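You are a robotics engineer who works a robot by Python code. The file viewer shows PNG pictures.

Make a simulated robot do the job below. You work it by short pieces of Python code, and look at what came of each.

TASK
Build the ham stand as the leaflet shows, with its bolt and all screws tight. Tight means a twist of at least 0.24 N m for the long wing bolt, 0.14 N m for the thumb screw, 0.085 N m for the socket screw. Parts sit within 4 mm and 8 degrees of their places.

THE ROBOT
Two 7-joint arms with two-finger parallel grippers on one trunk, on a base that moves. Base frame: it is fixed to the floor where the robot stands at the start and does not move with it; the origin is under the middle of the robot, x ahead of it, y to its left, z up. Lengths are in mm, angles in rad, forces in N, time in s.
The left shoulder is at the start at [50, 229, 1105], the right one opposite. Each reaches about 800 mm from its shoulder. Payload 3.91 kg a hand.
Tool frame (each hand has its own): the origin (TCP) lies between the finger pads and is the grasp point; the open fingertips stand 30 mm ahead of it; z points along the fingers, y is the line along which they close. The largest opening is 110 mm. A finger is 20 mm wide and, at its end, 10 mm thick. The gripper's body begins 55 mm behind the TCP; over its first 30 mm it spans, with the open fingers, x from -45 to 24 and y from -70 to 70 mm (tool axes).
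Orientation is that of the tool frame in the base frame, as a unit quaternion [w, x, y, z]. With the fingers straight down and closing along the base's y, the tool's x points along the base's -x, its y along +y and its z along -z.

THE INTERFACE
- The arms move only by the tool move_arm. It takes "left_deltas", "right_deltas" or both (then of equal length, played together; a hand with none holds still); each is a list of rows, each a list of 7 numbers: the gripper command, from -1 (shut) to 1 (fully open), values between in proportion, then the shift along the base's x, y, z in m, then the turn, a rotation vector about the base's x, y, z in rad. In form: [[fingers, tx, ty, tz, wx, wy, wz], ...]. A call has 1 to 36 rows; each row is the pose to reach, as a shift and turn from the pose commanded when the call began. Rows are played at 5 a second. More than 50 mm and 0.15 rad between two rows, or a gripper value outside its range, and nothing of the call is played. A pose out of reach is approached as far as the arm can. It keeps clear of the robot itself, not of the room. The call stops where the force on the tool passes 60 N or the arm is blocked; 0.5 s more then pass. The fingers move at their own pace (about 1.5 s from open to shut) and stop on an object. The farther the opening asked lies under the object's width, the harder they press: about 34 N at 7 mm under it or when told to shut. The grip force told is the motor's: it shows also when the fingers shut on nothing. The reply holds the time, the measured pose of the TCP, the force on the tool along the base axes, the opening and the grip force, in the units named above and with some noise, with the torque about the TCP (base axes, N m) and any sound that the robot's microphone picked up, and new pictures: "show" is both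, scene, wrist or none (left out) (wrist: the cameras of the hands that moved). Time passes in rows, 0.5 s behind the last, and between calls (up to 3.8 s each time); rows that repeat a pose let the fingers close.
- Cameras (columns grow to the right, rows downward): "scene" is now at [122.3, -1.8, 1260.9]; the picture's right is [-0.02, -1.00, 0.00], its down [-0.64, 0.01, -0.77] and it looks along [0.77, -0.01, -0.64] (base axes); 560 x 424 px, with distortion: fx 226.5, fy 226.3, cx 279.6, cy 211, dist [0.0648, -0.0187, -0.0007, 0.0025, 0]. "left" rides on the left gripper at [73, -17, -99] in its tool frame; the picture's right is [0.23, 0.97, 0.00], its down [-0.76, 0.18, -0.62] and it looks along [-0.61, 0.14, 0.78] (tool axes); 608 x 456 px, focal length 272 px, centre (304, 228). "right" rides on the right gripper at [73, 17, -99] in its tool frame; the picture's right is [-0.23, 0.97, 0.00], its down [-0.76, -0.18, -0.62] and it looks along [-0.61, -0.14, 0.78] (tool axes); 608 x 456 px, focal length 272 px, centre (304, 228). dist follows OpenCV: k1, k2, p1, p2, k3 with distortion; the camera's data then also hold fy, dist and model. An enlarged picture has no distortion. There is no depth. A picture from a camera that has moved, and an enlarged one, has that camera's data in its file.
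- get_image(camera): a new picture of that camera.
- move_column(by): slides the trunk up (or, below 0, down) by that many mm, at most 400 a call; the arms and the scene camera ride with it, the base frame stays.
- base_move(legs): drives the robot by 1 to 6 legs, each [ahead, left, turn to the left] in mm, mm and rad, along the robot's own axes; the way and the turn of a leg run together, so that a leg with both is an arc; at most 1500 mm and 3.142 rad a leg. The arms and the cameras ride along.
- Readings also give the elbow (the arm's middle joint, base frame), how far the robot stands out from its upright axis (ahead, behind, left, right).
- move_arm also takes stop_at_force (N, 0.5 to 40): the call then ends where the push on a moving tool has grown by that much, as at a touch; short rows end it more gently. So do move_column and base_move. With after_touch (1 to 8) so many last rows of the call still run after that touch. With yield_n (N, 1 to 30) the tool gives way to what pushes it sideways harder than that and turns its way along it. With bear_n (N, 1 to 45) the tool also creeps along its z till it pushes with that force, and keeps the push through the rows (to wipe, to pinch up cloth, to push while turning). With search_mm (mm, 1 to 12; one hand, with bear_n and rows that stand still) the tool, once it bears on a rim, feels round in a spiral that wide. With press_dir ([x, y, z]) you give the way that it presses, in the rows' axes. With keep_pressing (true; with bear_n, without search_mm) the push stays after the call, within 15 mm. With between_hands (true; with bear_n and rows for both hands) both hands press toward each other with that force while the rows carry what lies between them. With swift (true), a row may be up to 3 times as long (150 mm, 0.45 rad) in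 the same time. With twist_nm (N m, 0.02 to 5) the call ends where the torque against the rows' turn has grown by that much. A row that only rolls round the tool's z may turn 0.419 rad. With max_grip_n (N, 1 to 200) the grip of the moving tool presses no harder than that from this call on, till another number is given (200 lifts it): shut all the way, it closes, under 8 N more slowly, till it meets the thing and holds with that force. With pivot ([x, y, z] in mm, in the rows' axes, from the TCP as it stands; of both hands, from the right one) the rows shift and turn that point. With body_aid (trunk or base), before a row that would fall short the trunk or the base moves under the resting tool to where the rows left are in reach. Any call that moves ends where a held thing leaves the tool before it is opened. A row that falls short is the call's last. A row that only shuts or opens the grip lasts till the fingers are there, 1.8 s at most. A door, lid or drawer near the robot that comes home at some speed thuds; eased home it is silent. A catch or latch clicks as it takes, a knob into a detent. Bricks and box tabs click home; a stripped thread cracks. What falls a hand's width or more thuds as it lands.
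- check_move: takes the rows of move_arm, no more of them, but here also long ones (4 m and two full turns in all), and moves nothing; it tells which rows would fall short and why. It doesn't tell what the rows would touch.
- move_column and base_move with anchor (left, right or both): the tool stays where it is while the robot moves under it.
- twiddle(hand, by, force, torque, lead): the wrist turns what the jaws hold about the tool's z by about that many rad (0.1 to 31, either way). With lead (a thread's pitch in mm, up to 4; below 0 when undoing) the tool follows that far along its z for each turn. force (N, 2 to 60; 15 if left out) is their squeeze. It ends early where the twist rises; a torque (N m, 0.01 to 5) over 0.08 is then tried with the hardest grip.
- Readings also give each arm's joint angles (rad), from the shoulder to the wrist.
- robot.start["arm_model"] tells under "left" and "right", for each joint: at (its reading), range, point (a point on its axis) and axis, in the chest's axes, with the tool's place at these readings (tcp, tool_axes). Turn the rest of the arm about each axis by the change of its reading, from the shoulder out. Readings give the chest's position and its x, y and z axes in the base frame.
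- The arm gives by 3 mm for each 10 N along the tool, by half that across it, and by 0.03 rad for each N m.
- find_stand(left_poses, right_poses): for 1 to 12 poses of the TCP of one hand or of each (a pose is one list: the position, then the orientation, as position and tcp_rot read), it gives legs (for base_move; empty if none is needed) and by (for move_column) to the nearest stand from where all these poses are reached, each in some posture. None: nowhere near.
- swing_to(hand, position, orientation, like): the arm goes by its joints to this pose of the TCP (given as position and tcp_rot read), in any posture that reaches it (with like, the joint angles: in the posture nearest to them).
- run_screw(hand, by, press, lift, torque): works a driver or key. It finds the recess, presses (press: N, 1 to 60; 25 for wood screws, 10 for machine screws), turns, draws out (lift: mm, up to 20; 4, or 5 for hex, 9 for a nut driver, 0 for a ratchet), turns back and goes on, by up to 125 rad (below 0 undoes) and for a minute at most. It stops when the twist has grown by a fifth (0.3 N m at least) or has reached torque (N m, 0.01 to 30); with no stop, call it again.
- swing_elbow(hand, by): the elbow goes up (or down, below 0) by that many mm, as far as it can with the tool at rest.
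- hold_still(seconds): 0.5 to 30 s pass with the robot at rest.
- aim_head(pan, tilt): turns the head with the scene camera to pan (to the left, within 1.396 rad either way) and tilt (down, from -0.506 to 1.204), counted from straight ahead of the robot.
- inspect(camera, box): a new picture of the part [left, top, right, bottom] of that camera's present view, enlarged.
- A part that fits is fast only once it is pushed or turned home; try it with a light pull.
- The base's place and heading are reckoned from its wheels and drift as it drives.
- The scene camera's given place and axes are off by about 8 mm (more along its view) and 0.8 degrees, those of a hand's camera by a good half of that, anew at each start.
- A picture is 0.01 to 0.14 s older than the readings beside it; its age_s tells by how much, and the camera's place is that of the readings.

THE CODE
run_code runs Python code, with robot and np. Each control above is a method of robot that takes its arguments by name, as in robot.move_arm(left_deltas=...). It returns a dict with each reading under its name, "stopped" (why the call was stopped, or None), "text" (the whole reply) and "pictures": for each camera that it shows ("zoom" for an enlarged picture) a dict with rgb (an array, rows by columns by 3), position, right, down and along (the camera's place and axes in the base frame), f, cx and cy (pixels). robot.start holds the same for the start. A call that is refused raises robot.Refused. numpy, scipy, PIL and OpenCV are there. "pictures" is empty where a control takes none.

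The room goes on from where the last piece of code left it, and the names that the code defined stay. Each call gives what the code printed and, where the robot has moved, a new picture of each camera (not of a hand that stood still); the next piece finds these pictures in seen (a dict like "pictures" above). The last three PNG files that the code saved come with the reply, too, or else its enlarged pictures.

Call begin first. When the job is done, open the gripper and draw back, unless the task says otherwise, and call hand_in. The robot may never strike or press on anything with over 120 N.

Request:
begin()

```text
The code runs in /workdir/runs/start0.
t: 0.0
left_position: [265.7, 111.2, 1089.9]
left_tcp_rot: [0.0, 0.0, 1.0, 0.0]
left_ft_force: [0.3, 1.2, 0.4]
left_wrist_torque: [0.0, 0.0, -0.02]
left_opening: 109.8
left_gripper_force: 0.2
left_joint angles: [1.976, 0.661, -1.283, 2.241, -0.976, 1.765, -1.454]
left_elbow: [283.2, 405.9, 1211.1]
right_position: [361.9, -206.7, 1094.7]
right_tcp_rot: [0.0, 0.0, 1.0, 0.0]
right_ft_force: [0.6, 0.3, -1.4]
right_wrist_torque: [0.03, -0.01, -0.01]
right_opening: 110.2
right_gripper_force: 0.1
right_joint angles: [1.749, 0.874, -1.152, 2.012, -1.203, 2.011, -1.895]
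right_elbow: [259.6, -456.0, 1151.7]
trunk travel left (down, up): [-325.0, 178.0]
robot x, y, heading: [-0.6, 0.3, -0.002]
stands out: [407.0, 295.0, 470.0, 523.0]
chest position: [0.2, -0.1, 1104.1]
chest axes: [[1.0, 0.0, 0.0], [0.0, 1.0, 0.0], [0.0, 0.0, 1.0]]
head pan, tilt: [-0.019, 0.698]
at 0 s; pictures: scene, right, left
```

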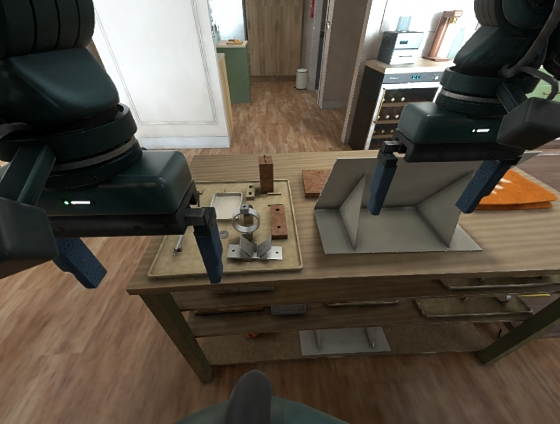

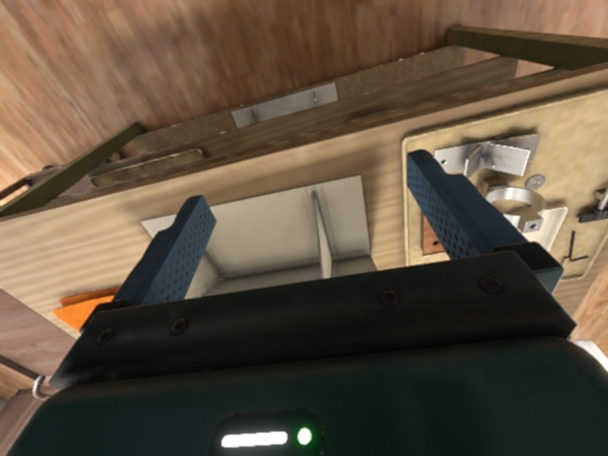

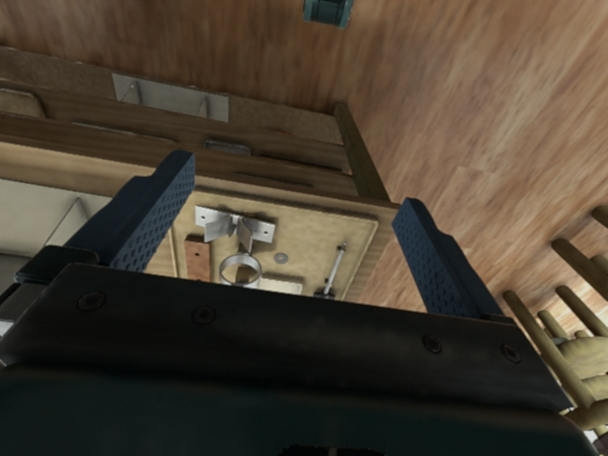

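```python
print(robot.start.keys())
print(robot.start['arm_model'])
from PIL import Image
r=robot.inspect(camera='scene',box=[140,140,320,290]); Image.fromarray(r['pictures']['zoom']['rgb']).save('a.png')
print(r['text'])
print({k:v for k,v in r['pictures']['zoom'].items() if k!='rgb'}, r['pictures']['zoom']['rgb'].shape)
r=robot.inspect(camera='scene',box=[290,130,560,290]); Image.fromarray(r['pictures']['zoom']['rgb']).save('b.png')
```

```text
dict_keys(['stopped', 'text', 't', 'left_position', 'left_tcp_rot', 'left_ft_force', 'left_wrist_torque', 'left_opening', 'left_gripper_force', 'left_joint angles', 'left_elbow', 'right_position', 'right_tcp_rot', 'right_ft_force', 'right_wrist_torque', 'right_opening', 'right_gripper_force', 'right_joint angles', 'right_elbow', 'trunk travel left (down, up)', 'robot x, y, heading', 'stands out', 'chest position', 'chest axes', 'head pan, tilt', 'pictures', 'arm_model'])
{'left': {'at': [1.97571, 0.66183, -1.28212, 2.24188, -0.97581, 1.76453, -1.45316], 'range': [[-1.15192, 2.96706], [-0.40143, 2.56563], [-2.56563, 2.56563], [0.03491, 2.51327], [-2.86234, 2.86234], [-2.00713, 2.00713], [-3.00197, 3.00197]], 'point': [[50.0, 164.6, 0.0], [50.0, 229.0, 0.0], [117.4, 286.2, 28.9], [283.4, 404.4, 106.2], [289.1, 311.1, 135.8], [265.7, 112.3, 175.2], [265.7, 112.2, 120.2]], 'axis': [[0.0, -1.0, 0.0], [-0.3939, 0.0, 0.9192], [-0.7251, -0.6146, -0.3107], [0.5384, -0.2245, -0.8122], [0.1146, 0.9744, -0.1934], [0.9932, -0.1167, 0.0005], [-0.0004, 0.001, 1.0]], 'slides': [False, False, False, False, False, False, False], 'tcp': [265.8, 112.1, -14.8], 'tool_axes': [[-1.0, -0.0007, -0.0004], [-0.0007, 1.0, -0.001], [0.0004, -0.001, -1.0]]}, 'right': {'at': [1.7483, 0.87458, -1.15227, 2.01219, -1.20201, 2.00992, -1.8963], 'range': [[-1.15192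, 2.96706], [-0.40143, 2.56563], [-2.56563, 2.56563], [0.03491, 2.51327], [-2.86234, 2.86234], [-2.00713, 2.00713], [-3.00197, 3.00197]], 'point': [[50.0, -164.6, 0.0], [50.0, -229.0, 0.0], [108.7, -300.4, 10.5], [258.1, -455.1, 45.6], [302.5, -381.7, 92.9], [361.6, -206.7, 179.7], [361.6, -206.7, 124.7]], 'axis': [[0.0, -1.0, 0.0], [0.1765, 0.0, -0.9843], [0.6313, -0.7672, 0.1132], [-0.4682, -0.2607, 0.8443], [0.2893, 0.8576, 0.4252], [-0.9475, 0.3196, 0.0001], [-0.0001, 0.0001, -1.0]], 'slides': [False, False, False, False, False, False, False], 'tcp': [361.6, -206.7, -10.3], 'tool_axes': [[-1.0, -0.0001, 0.0001], [-0.0001, 1.0, 0.0001], [-0.0001, 0.0001, -1.0]]}}
2.82 times; it has an f, cx and cy of its own
{'position': array([ 122.3,   -1.8, 1260.9]), 'right': array([-0.0186, -0.9998,  0.    ]), 'down': array([-0.6423,  0.012 , -0.7663]), 'along': array([ 0.7662, -0.0143, -0.6424]), 'f': 639.0, 'cx': 416.7, 'cy': 198.7, 'age_s': 0.039} (420, 560, 3)
at 0 s; pictures: a.png, b.png
```

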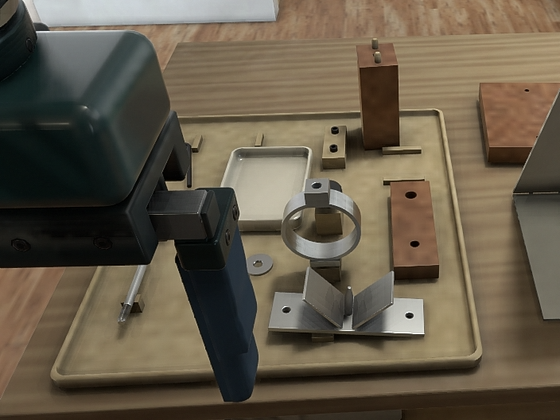

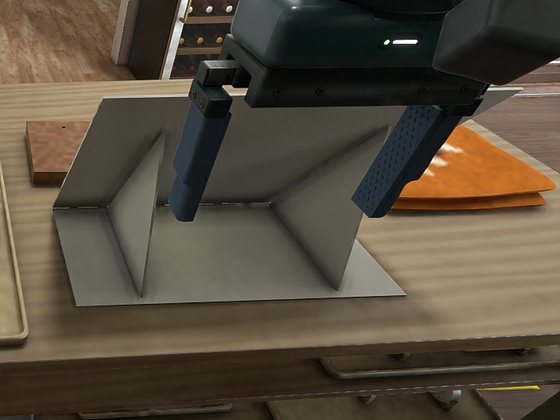

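```python
ims=[]
for pan in [1.3,0.65,-0.65,-1.3]:
    r=robot.aim_head(pan=pan,tilt=0.6); ims.append(r['pictures']['scene']['rgb'])
Image.fromarray(np.vstack([np.hstack(ims[:2]),np.hstack(ims[2:])])).save('a.png')
r=robot.aim_head(pan=0,tilt=0.5)
print(r['text'])
```

```text
t: 8.5
left_position: [265.7, 111.2, 1089.9]
left_tcp_rot: [0.0, 0.0, 1.0, 0.0]
left_ft_force: [-0.2, 0.0, -0.1]
left_wrist_torque: [0.03, -0.03, 0.01]
left_opening: 109.8
left_gripper_force: 0.0
left_joint angles: [1.976, 0.661, -1.283, 2.241, -0.976, 1.765, -1.454]
left_elbow: [283.2, 405.9, 1211.1]
right_position: [361.9, -206.7, 1094.7]
right_tcp_rot: [0.0, 0.0, 1.0, 0.0]
right_ft_force: [0.0, 0.9, -1.0]
right_wrist_torque: [0.01, 0.04, 0.0]
right_opening: 110.2
right_gripper_force: 0.0
right_joint angles: [1.749, 0.874, -1.152, 2.012, -1.203, 2.011, -1.895]
right_elbow: [259.6, -456.0, 1151.7]
trunk travel left (down, up): [-325.0, 178.0]
robot x, y, heading: [-0.6, 0.3, -0.002]
stands out: [407.0, 295.0, 470.0, 523.0]
chest position: [0.2, -0.1, 1104.1]
chest axes: [[1.0, 0.0, 0.0], [0.0, 1.0, 0.0], [0.0, 0.0, 1.0]]
head pan, tilt: [0.0, 0.499]
at 8 s; pictures: scene, a.png
```

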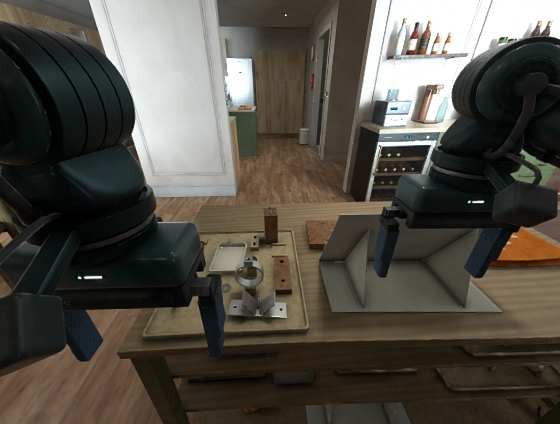

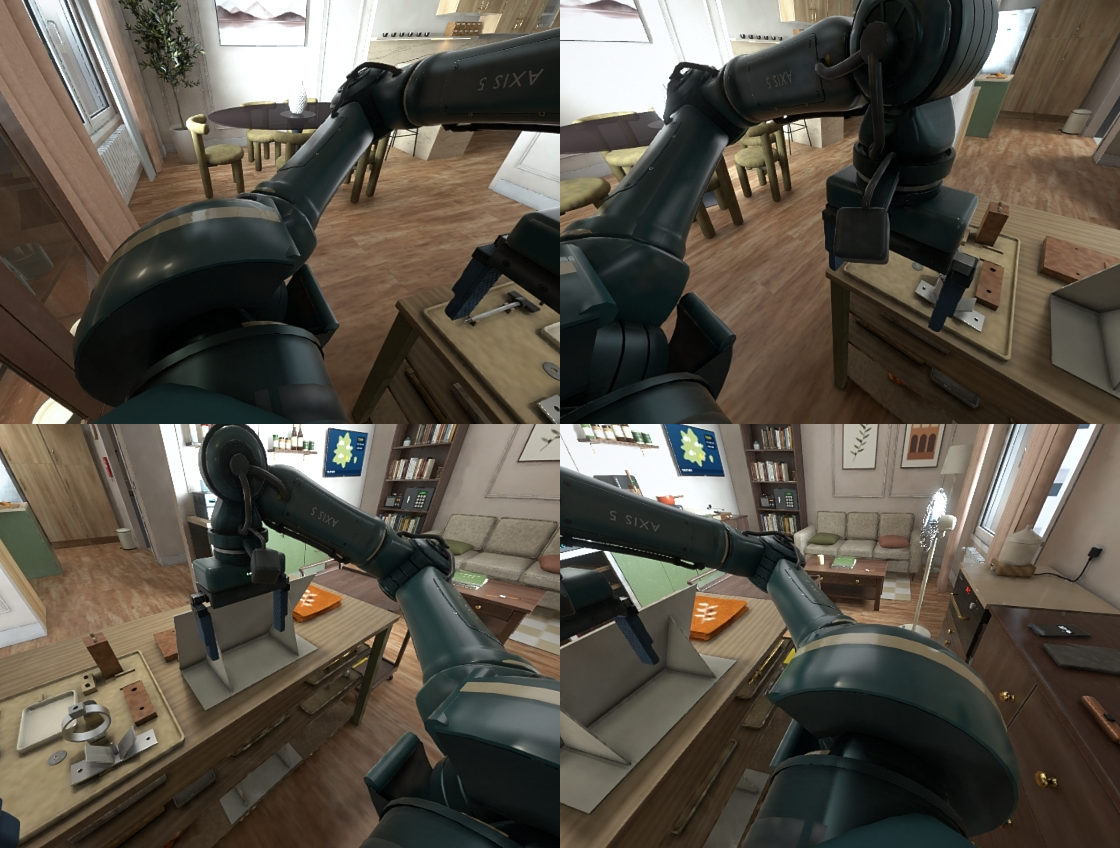

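```python
import cv2
from scipy.spatial.transform import Rotation as Rot
np.set_printoptions(precision=3,suppress=True,linewidth=160)
def ray(c,u,v):
    x=(u-c['cx'])/c['f']; y=(v-c['cy'])/c.get('fy',c['f'])
    if 'dist' in c and c['dist'] is not None:
        p=cv2.undistortPoints(np.array([[[x,y]]],float),np.eye(3),np.array(c['dist'],float))[0,0]; x,y=p
    d=np.array(c['along'])+x*np.array(c['right'])+y*np.array(c['down'])
    return np.array(c['position'],float),d/np.linalg.norm(d)
def onz(c,u,v,z):
    o,d=ray(c,u,v); return o+d*(z-o[2])/d[2]
def tri(*obs):
    A=np.zeros((3,3));b=np.zeros(3);R=[]
    for c,u,v in obs:
        o,d=ray(c,u,v);M=np.eye(3)-np.outer(d,d);A+=M;b+=M@o;R.append((o,M))
    p=np.linalg.solve(A,b)
    return p,np.array([np.linalg.norm(M@(p-o)) for o,M in R])
def proj(c,p):
    q=np.array(p,float)-c['position'];z=q@c['along'];x=q@c['right']/z;y=q@c['down']/z
    if 'dist' in c and c['dist'] is not None:
        k1,k2,p1,p2,k3=c['dist'];r2=x*x+y*y;k=1+k1*r2+k2*r2*r2+k3*r2**3
        x,y=x*k+2*p1*x*y+p2*(r2+2*x*x),y*k+p1*(r2+2*y*y)+2*p2*x*y
    return np.array([c['cx']+c['f']*x,c['cy']+c.get('fy',c['f'])*y])
S=robot.start['pictures']
print({k:v for k,v in S['scene'].items() if k!='rgb'})
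print(tri((S['scene'],127,290),(S['left'],396,204)))
print(tri((S['scene'],225,235),(S['left'],281,258),(S['right'],536,182)))
print(tri((S['scene'],324,254),(S['right'],361,176)))
z=tri((S['scene'],225,235),(S['left'],281,258),(S['right'],536,182))[0][2]
for uv in [(127,290),(194,155),(560,268),(520,152),(482,251),(305,197),(305,170)]:
    print(uv,onz(S['scene'],*uv,z))
```

```text
{'position': array([ 122.3,   -1.8, 1260.9]), 'right': array([-0.019, -1.   ,  0.   ]), 'down': array([-0.642,  0.012, -0.766]), 'along': array([ 0.766, -0.014, -0.642]), 'f': 226.5, 'cx': 279.6, 'cy': 211.0, 'fy': 226.3, 'dist': array([ 0.065, -0.019, -0.001,  0.003,  0.   ]), 'model': 'radial', 'age_s': 0.039}
(array([335.567, 240.344, 922.486]), array([3.348, 3.348]))
(array([596.623, 144.781, 780.591]), array([7.827, 5.052, 4.268]))
(array([ 547.534, -139.718,  737.309]), array([1.057, 1.057]))
(127, 290) [419.877 342.488 780.591]
(194, 155) [1104.639  375.273  780.591]
(560, 268) [ 466.429 -686.288  780.591]
(520, 152) [ 1082.369 -1084.922   780.591]
(482, 251) [ 520.773 -540.98   780.591]
(305, 197) [ 771.055 -104.248  780.591]
(305, 170) [ 960.811 -123.816  780.591]
at 8 s; pictures: none, as the robot has not moved
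```

```python
import time
ST={}
def upd(r):
    for k,v in r.items():
        if k not in('pictures',): ST[k]=v
    return r
upd(r)
def q2R(q): return Rot.from_quat([q[1],q[2],q[3],q[0]])
def R2q(R):
    x,y,z,w=R.as_quat(); return [w,x,y,z]
def pose(h): return np.array(ST[h+'_position'],float), q2R(ST[h+'_tcp_rot'])
G={'left':1.0,'right':1.0}
def gw(w): return float(np.clip(w/55.-1,-1,1))
def Rz(a): return Rot.from_euler('z',a,degrees=True)
def Rx(a): return Rot.from_euler('x',a,degrees=True)
def Ry(a): return Rot.from_euler('y',a,degrees=True)
RD=q2R([0,0,1,0])
def down(yaw=0): return Rz(yaw)*RD
def brief(h=None):
    for s in ([h] if h else ['left','right']):
        p,R=pose(s)
        print(s,'p',p,'z',R.apply([0,0,1]),'y',R.apply([0,1,0]),'open',ST[s+'_opening'],'gf',ST[s+'_gripper_force'],'F',ST[s+'_ft_force'],'T',ST[s+'_wrist_torque'])
    if ST.get('stopped'): print('STOPPED',ST['stopped'])
def rows_to(h,p=None,R=None,g=None,step=35,astep=0.12,n=None):
    p0,R0=pose(h)
    dp=np.zeros(3) if p is None else np.array(p,float)-p0
    w=np.zeros(3) if R is None else (R*R0.inv()).as_rotvec()
    if n is None: n=int(max(1,np.ceil(np.linalg.norm(dp)/step),np.ceil(np.linalg.norm(w)/astep)))
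    if g is None: g=G[h]
    return [[float(g),*map(float,dp*(i/n)/1000),*map(float,w*i/n)] for i in range(1,n+1)]
def arm(h,rows,**kw):
    r=upd(robot.move_arm(**{h+'_deltas':rows},**kw)); G[h]=rows[-1][0]
    return r
def go(h,p=None,R=None,g=None,step=35,astep=0.12,hold=0,**kw):
    rows=rows_to(h,p,R,g,step,astep)
    if len(rows)+hold>36:
        p0,R0=pose(h); k=30/len(rows)
        pm=None if p is None else p0+(np.array(p)-p0)*k
        Rm=None if R is None else Rot.from_rotvec((R*R0.inv()).as_rotvec()*k)*R0
        r=go(h,pm,Rm,g,step,astep,**kw)
        if r['stopped']: return r
        return go(h,p,R,g,step,astep,hold,**kw)
    r=arm(h,rows+[rows[-1]]*hold,**kw)
    if r['stopped']: print('STOP:',r['stopped'])
    return r
def chk(h,p=None,R=None):
    r=robot.check_move(**{h+'_deltas':rows_to(h,p,R,n=8)}); print(r['text']); return r
def save(img,name,scale=1):
    im=Image.fromarray(img)
    if scale!=1: im=im.resize((int(im.width*scale),int(im.height*scale)),Image.LANCZOS)
    im.save(name)
chk('left',[330,330,1000]); chk('right',[330,-330,1050])
r=upd(robot.move_column(by=150))
r=go('left',[300,300,1050]); r=go('right',[300,-300,1050])
r=upd(robot.aim_head(pan=0,tilt=0.75)); print(r['text'])
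```

```text
every row is in reach
every row is in reach
t: 16.1
left_position: [299.0, 298.9, 1051.2]
left_tcp_rot: [0.0, 0.0, 1.0, 0.0]
left_ft_force: [-0.1, 0.1, -0.2]
left_wrist_torque: [0.01, -0.03, -0.01]
left_opening: 109.8
left_gripper_force: 0.1
left_joint angles: [1.454, 1.436, -1.513, 2.398, -1.625, 1.541, -2.178]
left_elbow: [116.0, 530.1, 1250.5]
right_position: [299.4, -299.2, 1049.5]
right_tcp_rot: [0.0, 0.0, 1.0, 0.0]
right_ft_force: [-0.3, 0.4, 0.7]
right_wrist_torque: [0.03, 0.03, 0.0]
right_opening: 110.2
right_gripper_force: 0.2
right_joint angles: [1.401, 1.433, -1.461, 2.395, -1.628, 1.55, -2.18]
right_elbow: [112.7, -533.7, 1247.5]
trunk travel left (down, up): [-475.0, 28.0]
robot x, y, heading: [-0.6, 0.3, -0.002]
stands out: [347.0, 295.0, 595.0, 595.0]
chest position: [-0.5, 0.4, 1256.2]
chest axes: [[1.0, 0.0, 0.0], [0.0, 1.0, 0.0], [0.0, 0.0, 1.0]]
head pan, tilt: [0.0, 0.75]
at 16 s; pictures: scene, right, left
```

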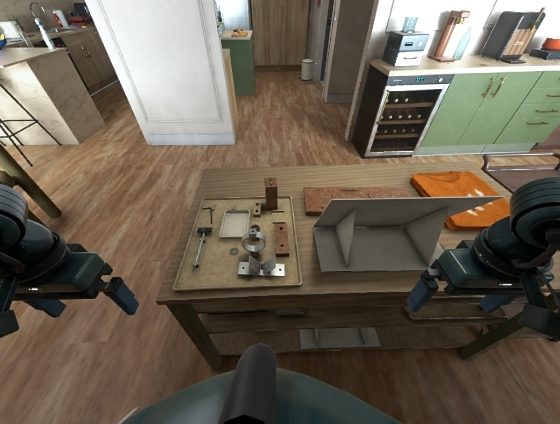

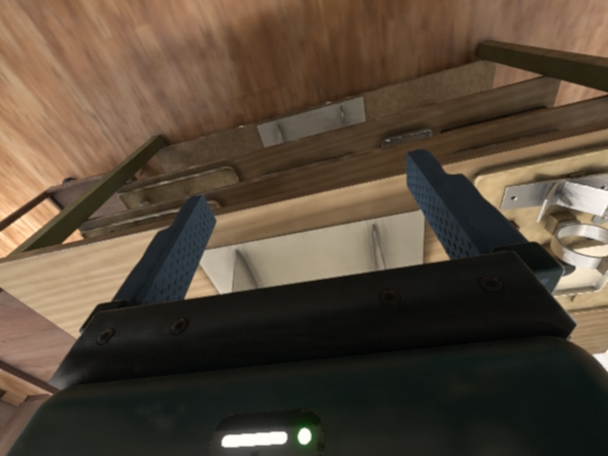

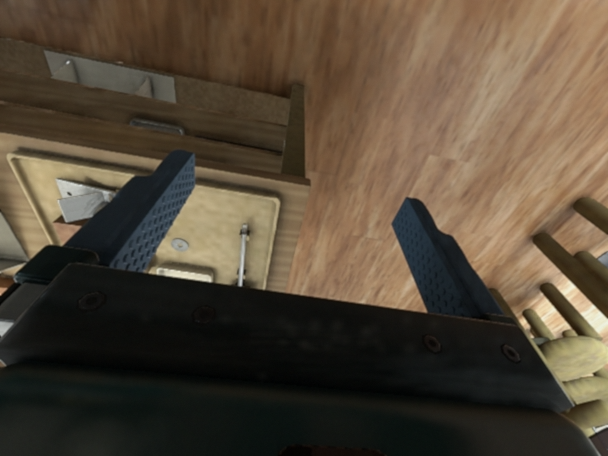

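```python
c=seen['scene']; C1=dict(seen)
print(tri((c,156,301),(seen['left'],310,181),(S['scene'],127,290)))
print(tri((c,233,251),(seen['left'],180,245),(S['scene'],225,235)))
for uv in [(156,301),(205,169),(520,155),(304,216),(304,189),(320,271),(432,267),(173,293),(301,289),(201,198),(292,196)]:
    print(uv,onz(c,*uv,745))
print('floor')
for uv in [(146,145),(236,144),(70,144),(104,122),(55,217),(32,167),(362,156),(415,155),(217,367),(466,357)]:
    print(uv,onz(c,*uv,0))
r=robot.inspect(camera='scene',box=[170,170,310,295]); save(r['pictures']['zoom']['rgb'],'a.png',1.6)
r=robot.inspect(camera='scene',box=[295,160,445,280]); save(r['pictures']['zoom']['rgb'],'b.png')
r=upd(robot.aim_head(pan=0.9,tilt=0.5)); C2=r['pictures']['scene']
```

```text
(array([411.142, 332.969, 798.259]), array([3.648, 1.071, 2.804]))
(array([569.632, 146.328, 807.723]), array([5.175, 3.409, 6.775]))
(156, 301) [438.807 366.42  745.   ]
(205, 169) [1156.74   395.738  745.   ]
(520, 155) [ 1275.173 -1303.912   745.   ]
(304, 216) [ 799.239 -102.207  745.   ]
(304, 189) [ 984.096 -116.68   745.   ]
(320, 271) [ 537.517 -134.06   745.   ]
(432, 267) [ 557.554 -503.462  745.   ]
(173, 293) [462.861 325.477 745.   ]
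(301, 289) [473.628 -66.487 745.   ]
(201, 198) [916.505 356.851 745.   ]
(292, 196) [931.45  -57.369 745.   ]
floor
(146, 145) [2873.329 1719.714    0.   ]
(236, 144) [2927.753  576.169    0.   ]
(70, 144) [2868.604 2652.08     0.   ]
(104, 122) [3571.448 2618.953    0.   ]
(55, 217) [1552.49  1919.985    0.   ]
(32, 167) [2329.795 2702.137    0.   ]
(362, 156) [2604.985 -996.303    0.   ]
(415, 155) [ 2611.737 -1619.167     0.   ]
(217, 367) [447.559 324.249   0.   ]
(466, 357) [ 506.749 -972.279   -0.   ]
at 18 s; pictures: scene, a.png, b.png
```

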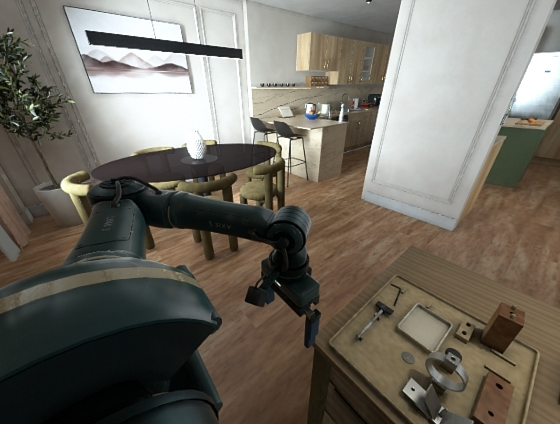

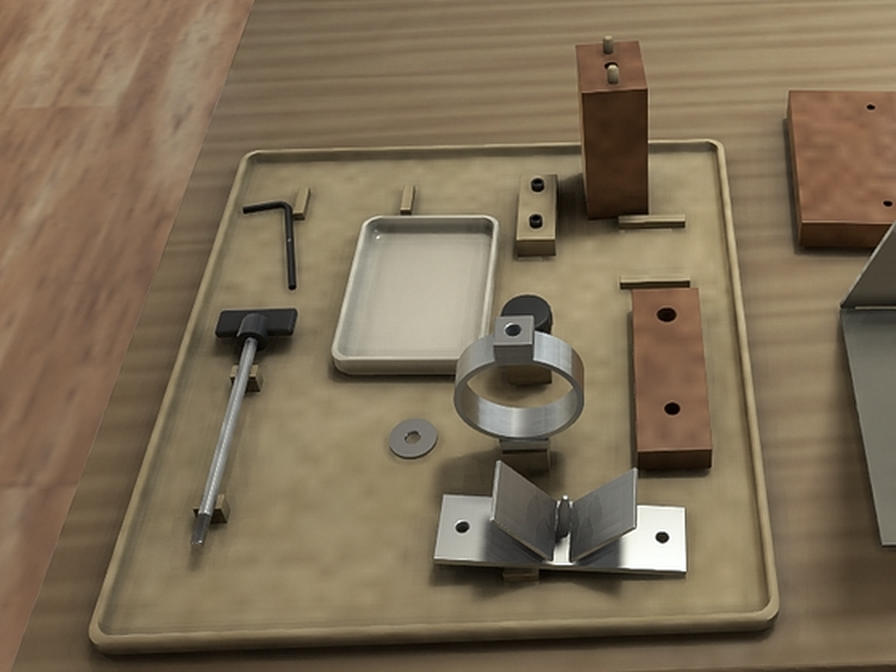

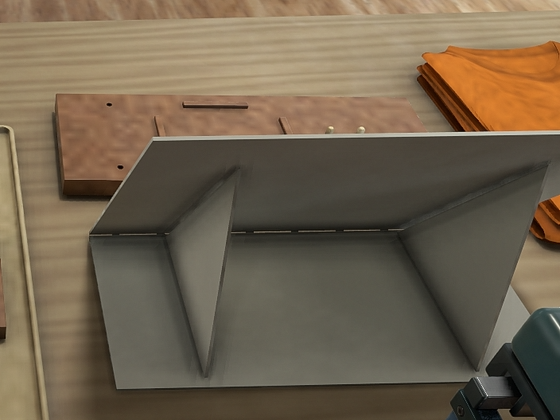

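```python
r=go('left',[330,200,1130]); r=go('right',[330,-200,1130])
r=upd(robot.swing_elbow(hand='left',by=-200)); print(r['text'])
r=upd(robot.swing_elbow(hand='right',by=-200)); print(r['text'])
r=upd(robot.aim_head(pan=1.39,tilt=0.7)); C3=r['pictures']['scene']; save(C3['rgb'],'a.png',1.5)
```

```text
t: 21.6
left_position: [330.9, 200.4, 1130.2]
left_tcp_rot: [-0.001, 0.0, 1.0, 0.0]
left_ft_force: [-0.7, -0.5, 0.9]
left_wrist_torque: [-0.02, -0.04, -0.04]
left_opening: 109.8
left_gripper_force: 0.0
left_joint angles: [1.183, 0.888, -0.888, 2.29, -1.51, 2.009, -1.808]
left_elbow: [250.0, 458.6, 1190.2]
left hand out of reach, approached as far as the arm can: row 1
right_position: [330.8, -200.6, 1131.0]
right_tcp_rot: [0.0, 0.0, 1.0, 0.0]
right_ft_force: [-0.1, 0.5, 0.7]
right_wrist_torque: [0.02, 0.0, 0.04]
right_opening: 110.2
right_gripper_force: 0.0
right_joint angles: [1.578, 1.0, -1.332, 2.286, -1.405, 1.752, -1.84]
right_elbow: [231.7, -479.5, 1262.5]
trunk travel left (down, up): [-480.0, 23.0]
robot x, y, heading: [-0.6, 0.3, -0.002]
stands out: [376.0, 295.0, 529.0, 542.0]
chest position: [0.1, -1.8, 1256.7]
chest axes: [[1.0, 0.0, 0.0], [0.0, 1.0, 0.0], [0.0, 0.0, 1.0]]
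head pan, tilt: [0.899, 0.499]
t: 22.6
left_position: [330.8, 200.2, 1130.1]
left_tcp_rot: [-0.001, 0.0, 1.0, 0.0]
left_ft_force: [-0.4, -0.3, -0.1]
left_wrist_torque: [0.0, -0.03, 0.0]
left_opening: 109.8
left_gripper_force: 0.1
left_joint angles: [1.178, 0.89, -0.894, 2.292, -1.518, 2.002, -1.81]
left_elbow: [246.1, 458.1, 1195.4]
right_position: [331.2, -200.8, 1130.2]
right_tcp_rot: [-0.001, 0.0, 1.0, 0.001]
right_ft_force: [0.2, -0.4, -0.6]
right_wrist_torque: [0.05, -0.02, 0.02]
right_opening: 110.2
right_gripper_force: 0.1
right_joint angles: [1.208, 0.901, -0.923, 2.288, -1.504, 1.983, -1.813]
right_elbow: [246.2, -461.9, 1198.8]
right hand out of reach, approached as far as the arm can: row 1
trunk travel left (down, up): [-480.0, 23.0]
robot x, y, heading: [-0.6, 0.3, -0.002]
stands out: [376.0, 295.0, 530.0, 531.0]
chest position: [0.9, -1.0, 1260.3]
chest axes: [[1.0, 0.0, 0.0], [0.0, 1.0, 0.0001], [0.0, -0.0001, 1.0]]
head pan, tilt: [0.899, 0.499]
at 24 s; pictures: scene, right, left, a.png
```

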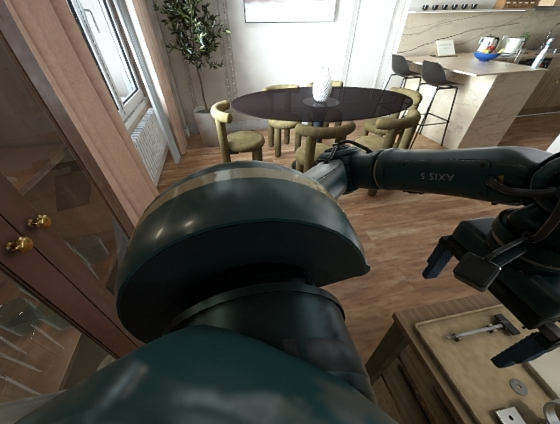

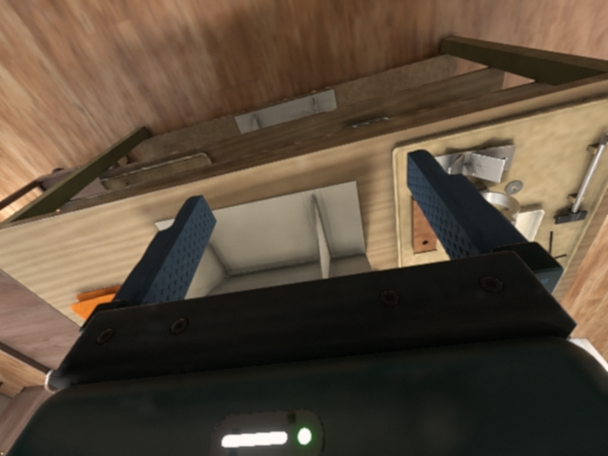

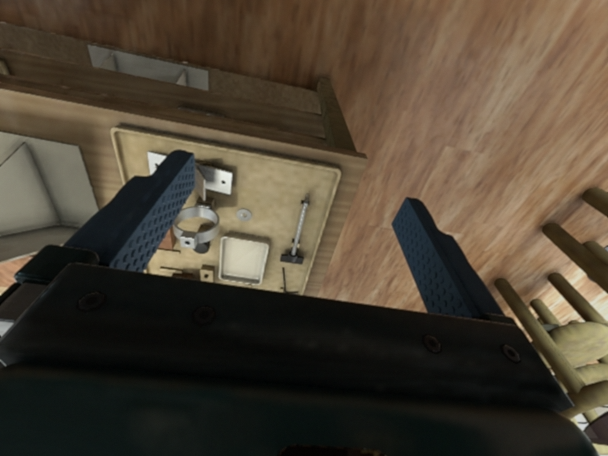

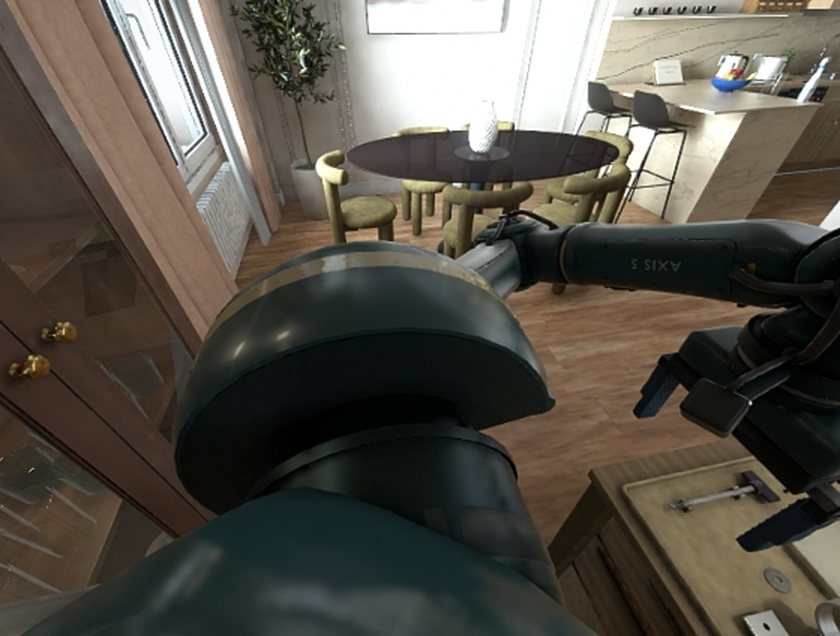

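```python
for uv in [(210,258),(235,250),(150,250),(20,258),(363,198),(455,230)]: print(uv,onz(C2,*uv,0))
for uv in [(372,196),(160,185),(185,150)]: print(uv,onz(C3,*uv,0))
r=upd(robot.base_move(legs=[[20,450,0]])); print(r['text'])
```

```text
(210, 258) [ 624.513 1814.732    0.   ]
(235, 250) [ 867.899 1773.517    0.   ]
(150, 250) [ 216.435 2301.268    0.   ]
(20, 258) [-725.872 2917.5      0.   ]
(363, 198) [2924.397 1688.932    0.   ]
(455, 230) [2972.487  578.035    0.   ]
(372, 196) [1334.927 1807.751    0.   ]
(160, 185) [-871.505 2419.061    0.   ]
(185, 150) [-715.941 3284.17     0.   ]
t: 28.6
left_position: [354.7, 657.0, 1129.5]
left_tcp_rot: [-0.001, -0.001, 1.0, 0.001]
left_ft_force: [-0.1, -0.7, -1.1]
left_wrist_torque: [0.05, 0.01, -0.01]
left_opening: 109.8
left_gripper_force: 0.1
left_joint angles: [1.178, 0.892, -0.894, 2.292, -1.518, 2.002, -1.813]
left_elbow: [268.5, 915.6, 1190.8]
right_position: [356.4, 255.5, 1130.1]
right_tcp_rot: [0.0, -0.001, 1.0, 0.0]
right_ft_force: [-0.6, -0.1, 0.1]
right_wrist_torque: [0.05, 0.03, -0.02]
right_opening: 110.2
right_gripper_force: 0.1
right_joint angles: [1.213, 0.901, -0.929, 2.288, -1.504, 1.983, -1.813]
right_elbow: [270.1, -7.7, 1202.8]
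trunk travel left (down, up): [-480.0, 23.0]
robot x, y, heading: [22.5, 453.9, 0.002]
stands out: [376.0, 295.0, 530.0, 532.0]
chest position: [23.9, 455.2, 1260.9]
chest axes: [[1.0, 0.0026, 0.0001], [-0.0026, 1.0, 0.0004], [-0.0001, -0.0004, 1.0]]
head pan, tilt: [1.389, 0.7]
at 29 s; pictures: scene, right, left
```

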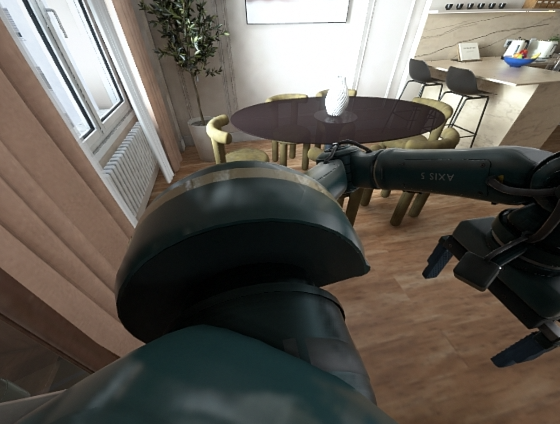

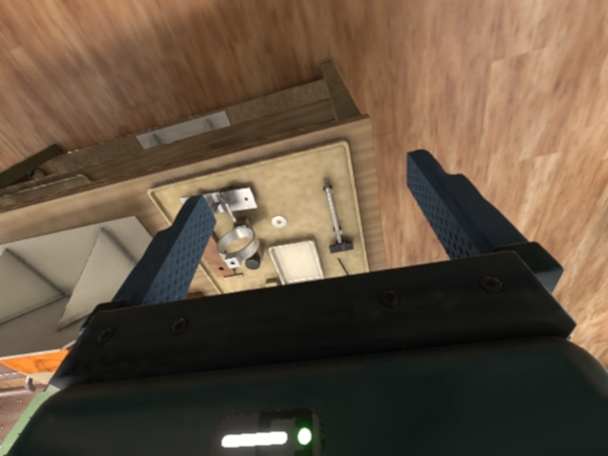

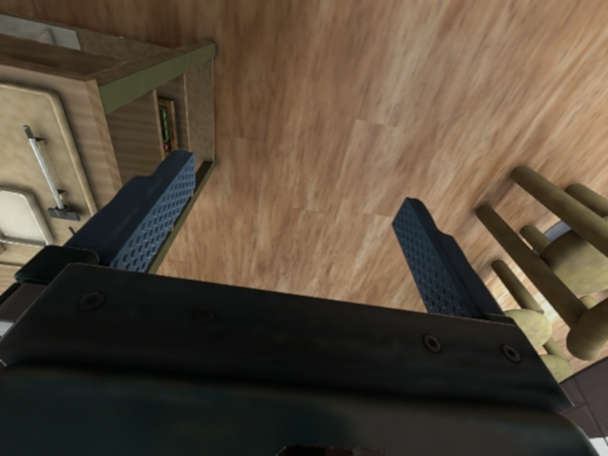

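```python
r=upd(robot.aim_head(pan=0,tilt=0.7))
r=upd(robot.base_move(legs=[[0,480,0],[750,0,0]])); print(r['stopped'],ST['robot x, y, heading'])
r=upd(robot.base_move(legs=[[0,0,-1.5708]])); print(r['stopped'],ST['robot x, y, heading'])
C4=r['pictures']['scene']
r=robot.inspect(camera='scene',box=[180,130,400,300]); save(r['pictures']['zoom']['rgb'],'a.png',1.5)
```

```text
None [774.5, 949.2, 0.015]
None [769.8, 950.9, -1.487]
at 43 s; pictures: scene, right, left, a.png
```

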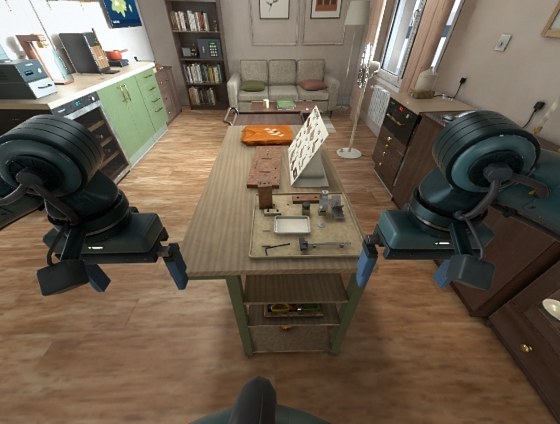

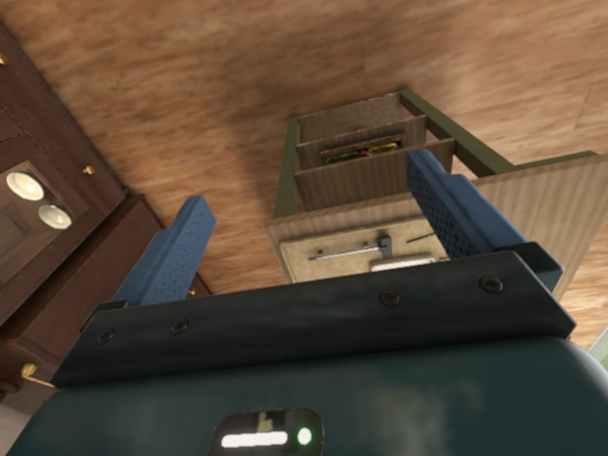

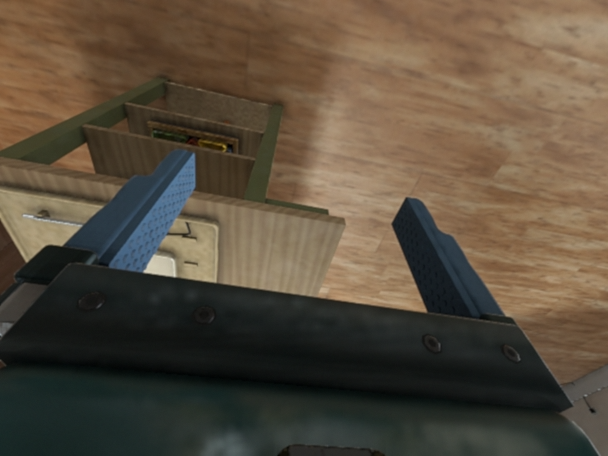

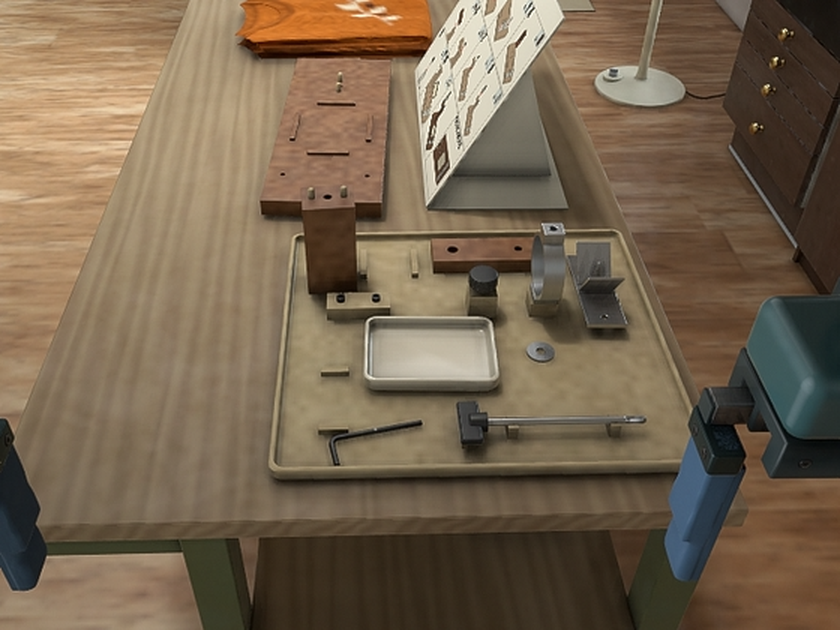

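```python
def drive(x,y,hd=None,**kw):
    X,Y,H=ST['robot x, y, heading']
    d=np.array([x-X,y-Y]); a=d@[np.cos(H),np.sin(H)]; l=d@[-np.sin(H),np.cos(H)]
    legs=[]
    if np.hypot(a,l)>3: legs.append([float(a),float(l),0])
    if hd is not None:
        t=(hd-H+np.pi)%(2*np.pi)-np.pi
        if abs(t)>0.005: legs.append([0,0,float(t)])
    if not legs: return
    r=upd(robot.base_move(legs=legs,**kw)); print('drive',r['stopped'],ST['robot x, y, heading']); return r
drive(1600,900); drive(1620,-200); drive(1620,-200,np.pi); r=drive(1560,-200,np.pi)
print(r['text'])
```

```text
drive None [1613.8, 899.0, -1.48]
drive None [1613.3, -200.3, -1.48]
drive None [1619.4, -201.4, -3.102]
drive None [1558.8, -202.8, -3.14]
t: 62.5
left_position: [1228.2, -403.3, 1129.0]
left_tcp_rot: [-0.001, 1.0, 0.002, 0.0]
left_ft_force: [-0.5, -0.4, -0.9]
left_wrist_torque: [-0.01, 0.01, 0.0]
left_opening: 109.8
left_gripper_force: 0.1
left_joint angles: [1.178, 0.89, -0.894, 2.29, -1.518, 2.004, -1.813]
left_elbow: [1313.1, -661.9, 1194.4]
right_position: [1227.3, 0.3, 1131.8]
right_tcp_rot: [0.001, 1.0, 0.001, 0.001]
right_ft_force: [0.2, 0.4, 0.9]
right_wrist_torque: [0.03, 0.02, -0.03]
right_opening: 110.2
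right_gripper_force: 0.0
right_joint angles: [1.213, 0.902, -0.929, 2.288, -1.504, 1.983, -1.813]
right_elbow: [1314.1, 262.0, 1203.6]
trunk travel left (down, up): [-480.0, 23.0]
robot x, y, heading: [1558.8, -202.8, -3.14]
stands out: [376.0, 295.0, 530.0, 531.0]
chest position: [1559.1, -201.0, 1260.4]
chest axes: [[-1.0, -0.0023, 0.0004], [0.0023, -1.0, -0.0006], [0.0004, -0.0006, 1.0]]
head pan, tilt: [-0.002, 0.7]
at 63 s; pictures: scene, right, left
```

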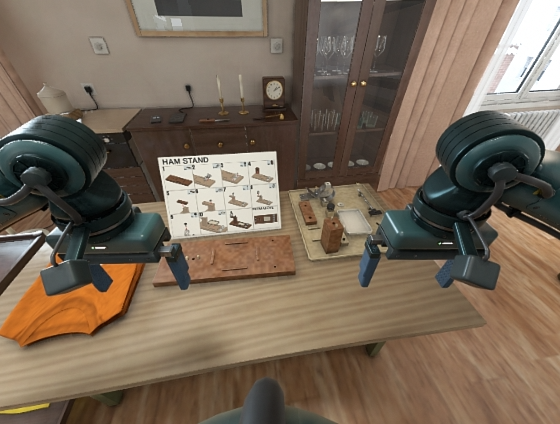

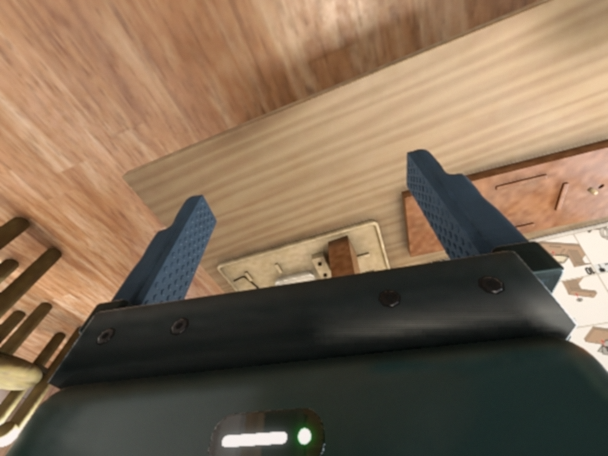

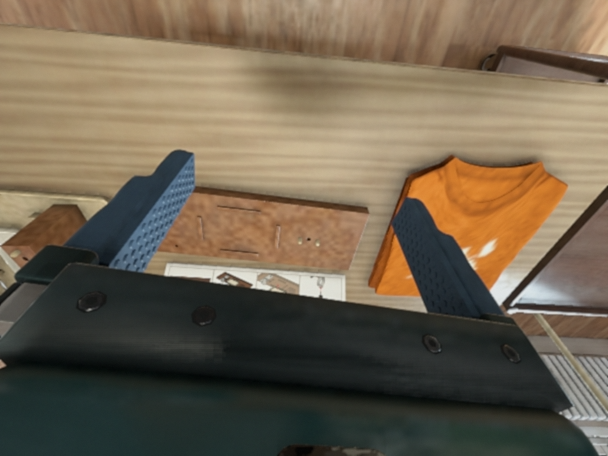

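```python
C5=dict(seen)
r=robot.inspect(camera='scene',box=[152,148,286,240]); save(r['pictures']['zoom']['rgb'],'a.png',2); print(r['text'])
c=C5['scene']
for uv in [(0,400),(484,325),(250,357),(152,285),(296,273),(290,236),(308,260),(170,238),(283,228)]: print(uv,onz(c,*uv,800))
```

```text
4.23 times; it has an f, cx and cy of its own
(0, 400) [1315.299 -781.041  800.   ]
(484, 325) [1159.916  321.598  800.   ]
(250, 357) [1241.902 -271.142  800.   ]
(152, 285) [1051.586 -583.75   800.   ]
(296, 273) [1011.9   -149.087  800.   ]
(290, 236) [ 851.108 -162.4    800.   ]
(308, 260) [ 960.963 -106.117  800.   ]
(170, 238) [ 860.631 -602.283  800.   ]
(283, 228) [ 808.674 -188.023  800.   ]
at 63 s; pictures: a.png
```

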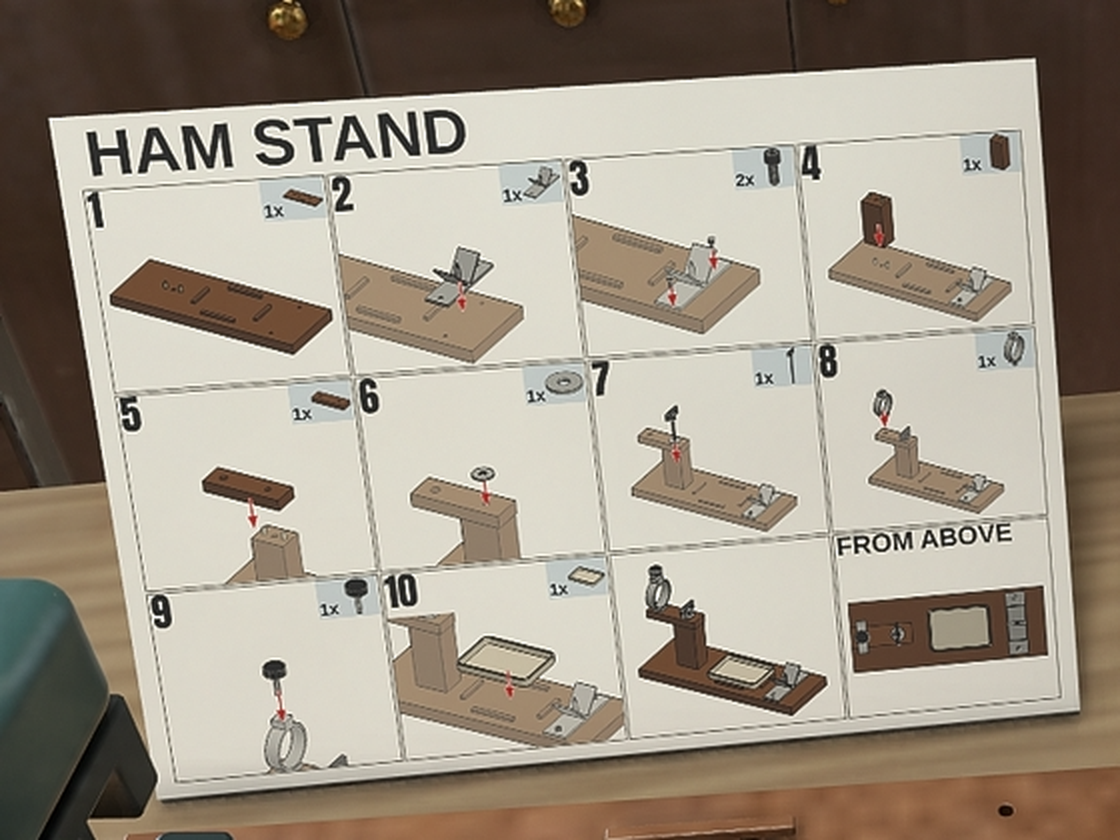

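```python
drive(1559,-330,-3.002)
r=upd(robot.aim_head(pan=0,tilt=0.7))
c=r['pictures']['scene']
save(c['rgb'],'a.png',2)
```

```text
drive None [1563.4, -326.1, -2.999]
at 66 s; pictures: scene, right, left, a.png
```

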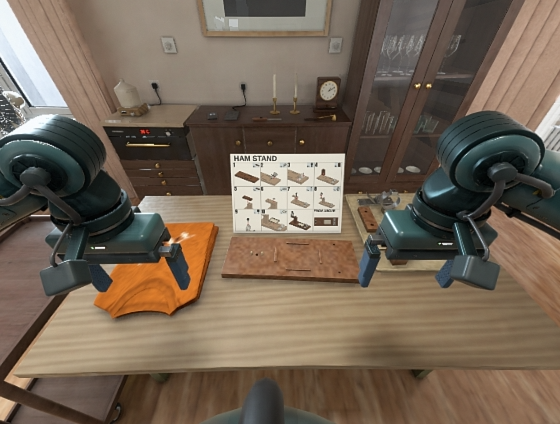

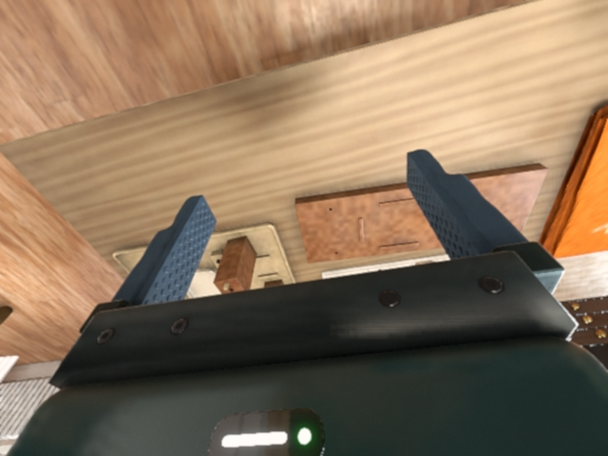

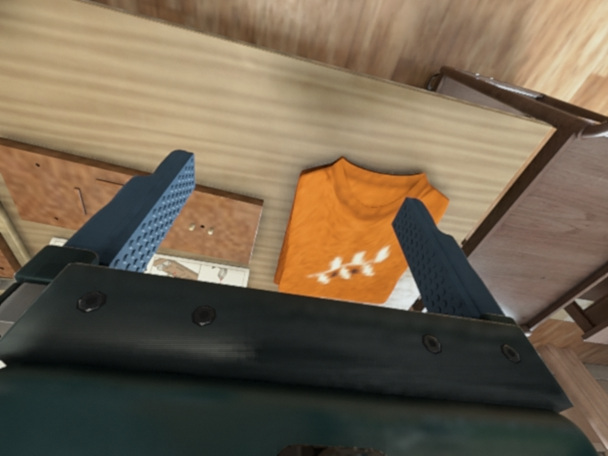

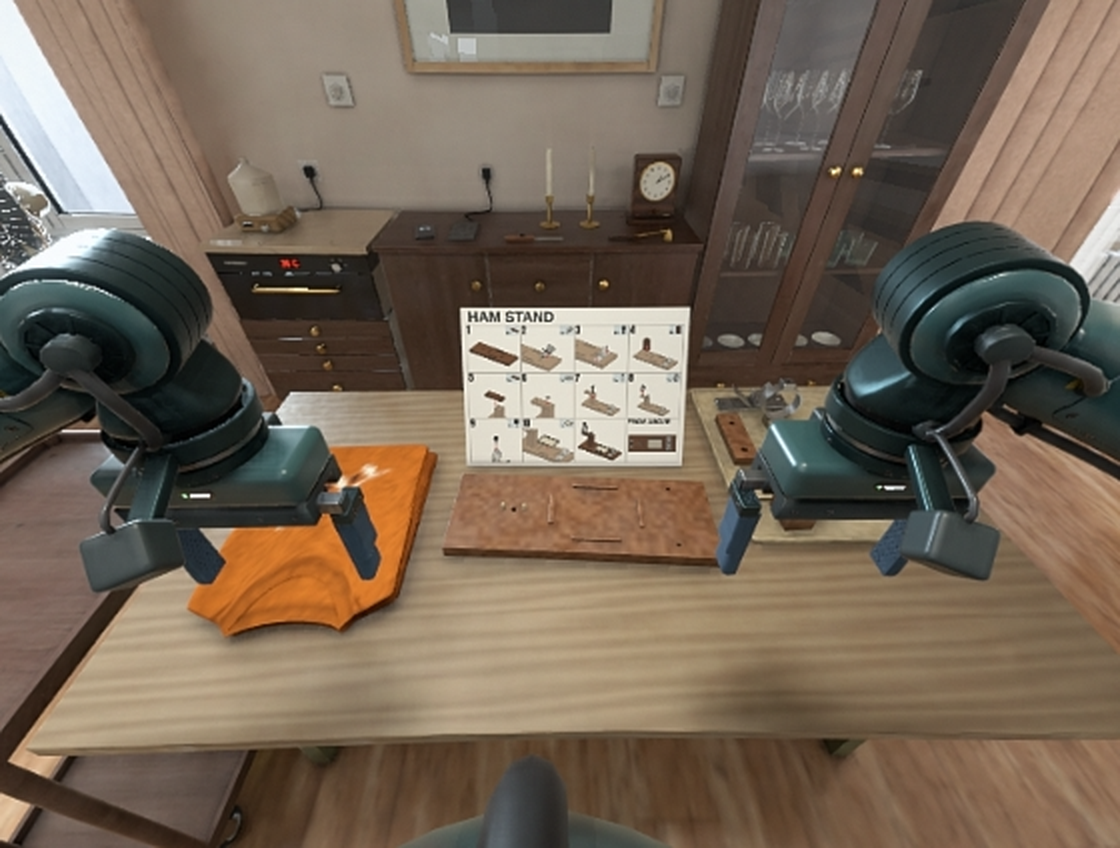

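```python
for i,b in enumerate([[228,158,290,210],[284,158,346,210],[228,204,290,236]]):
    r=robot.inspect(camera='scene',box=b); save(r['pictures']['zoom']['rgb'],'abc'[i]+'.png',1.7); print(r['text'])
```

```text
8.11 times; it has an f, cx and cy of its own
8.11 times; it has an f, cx and cy of its own
9.04 times; it has an f, cx and cy of its own
at 66 s; pictures: a.png, b.png, c.png
```

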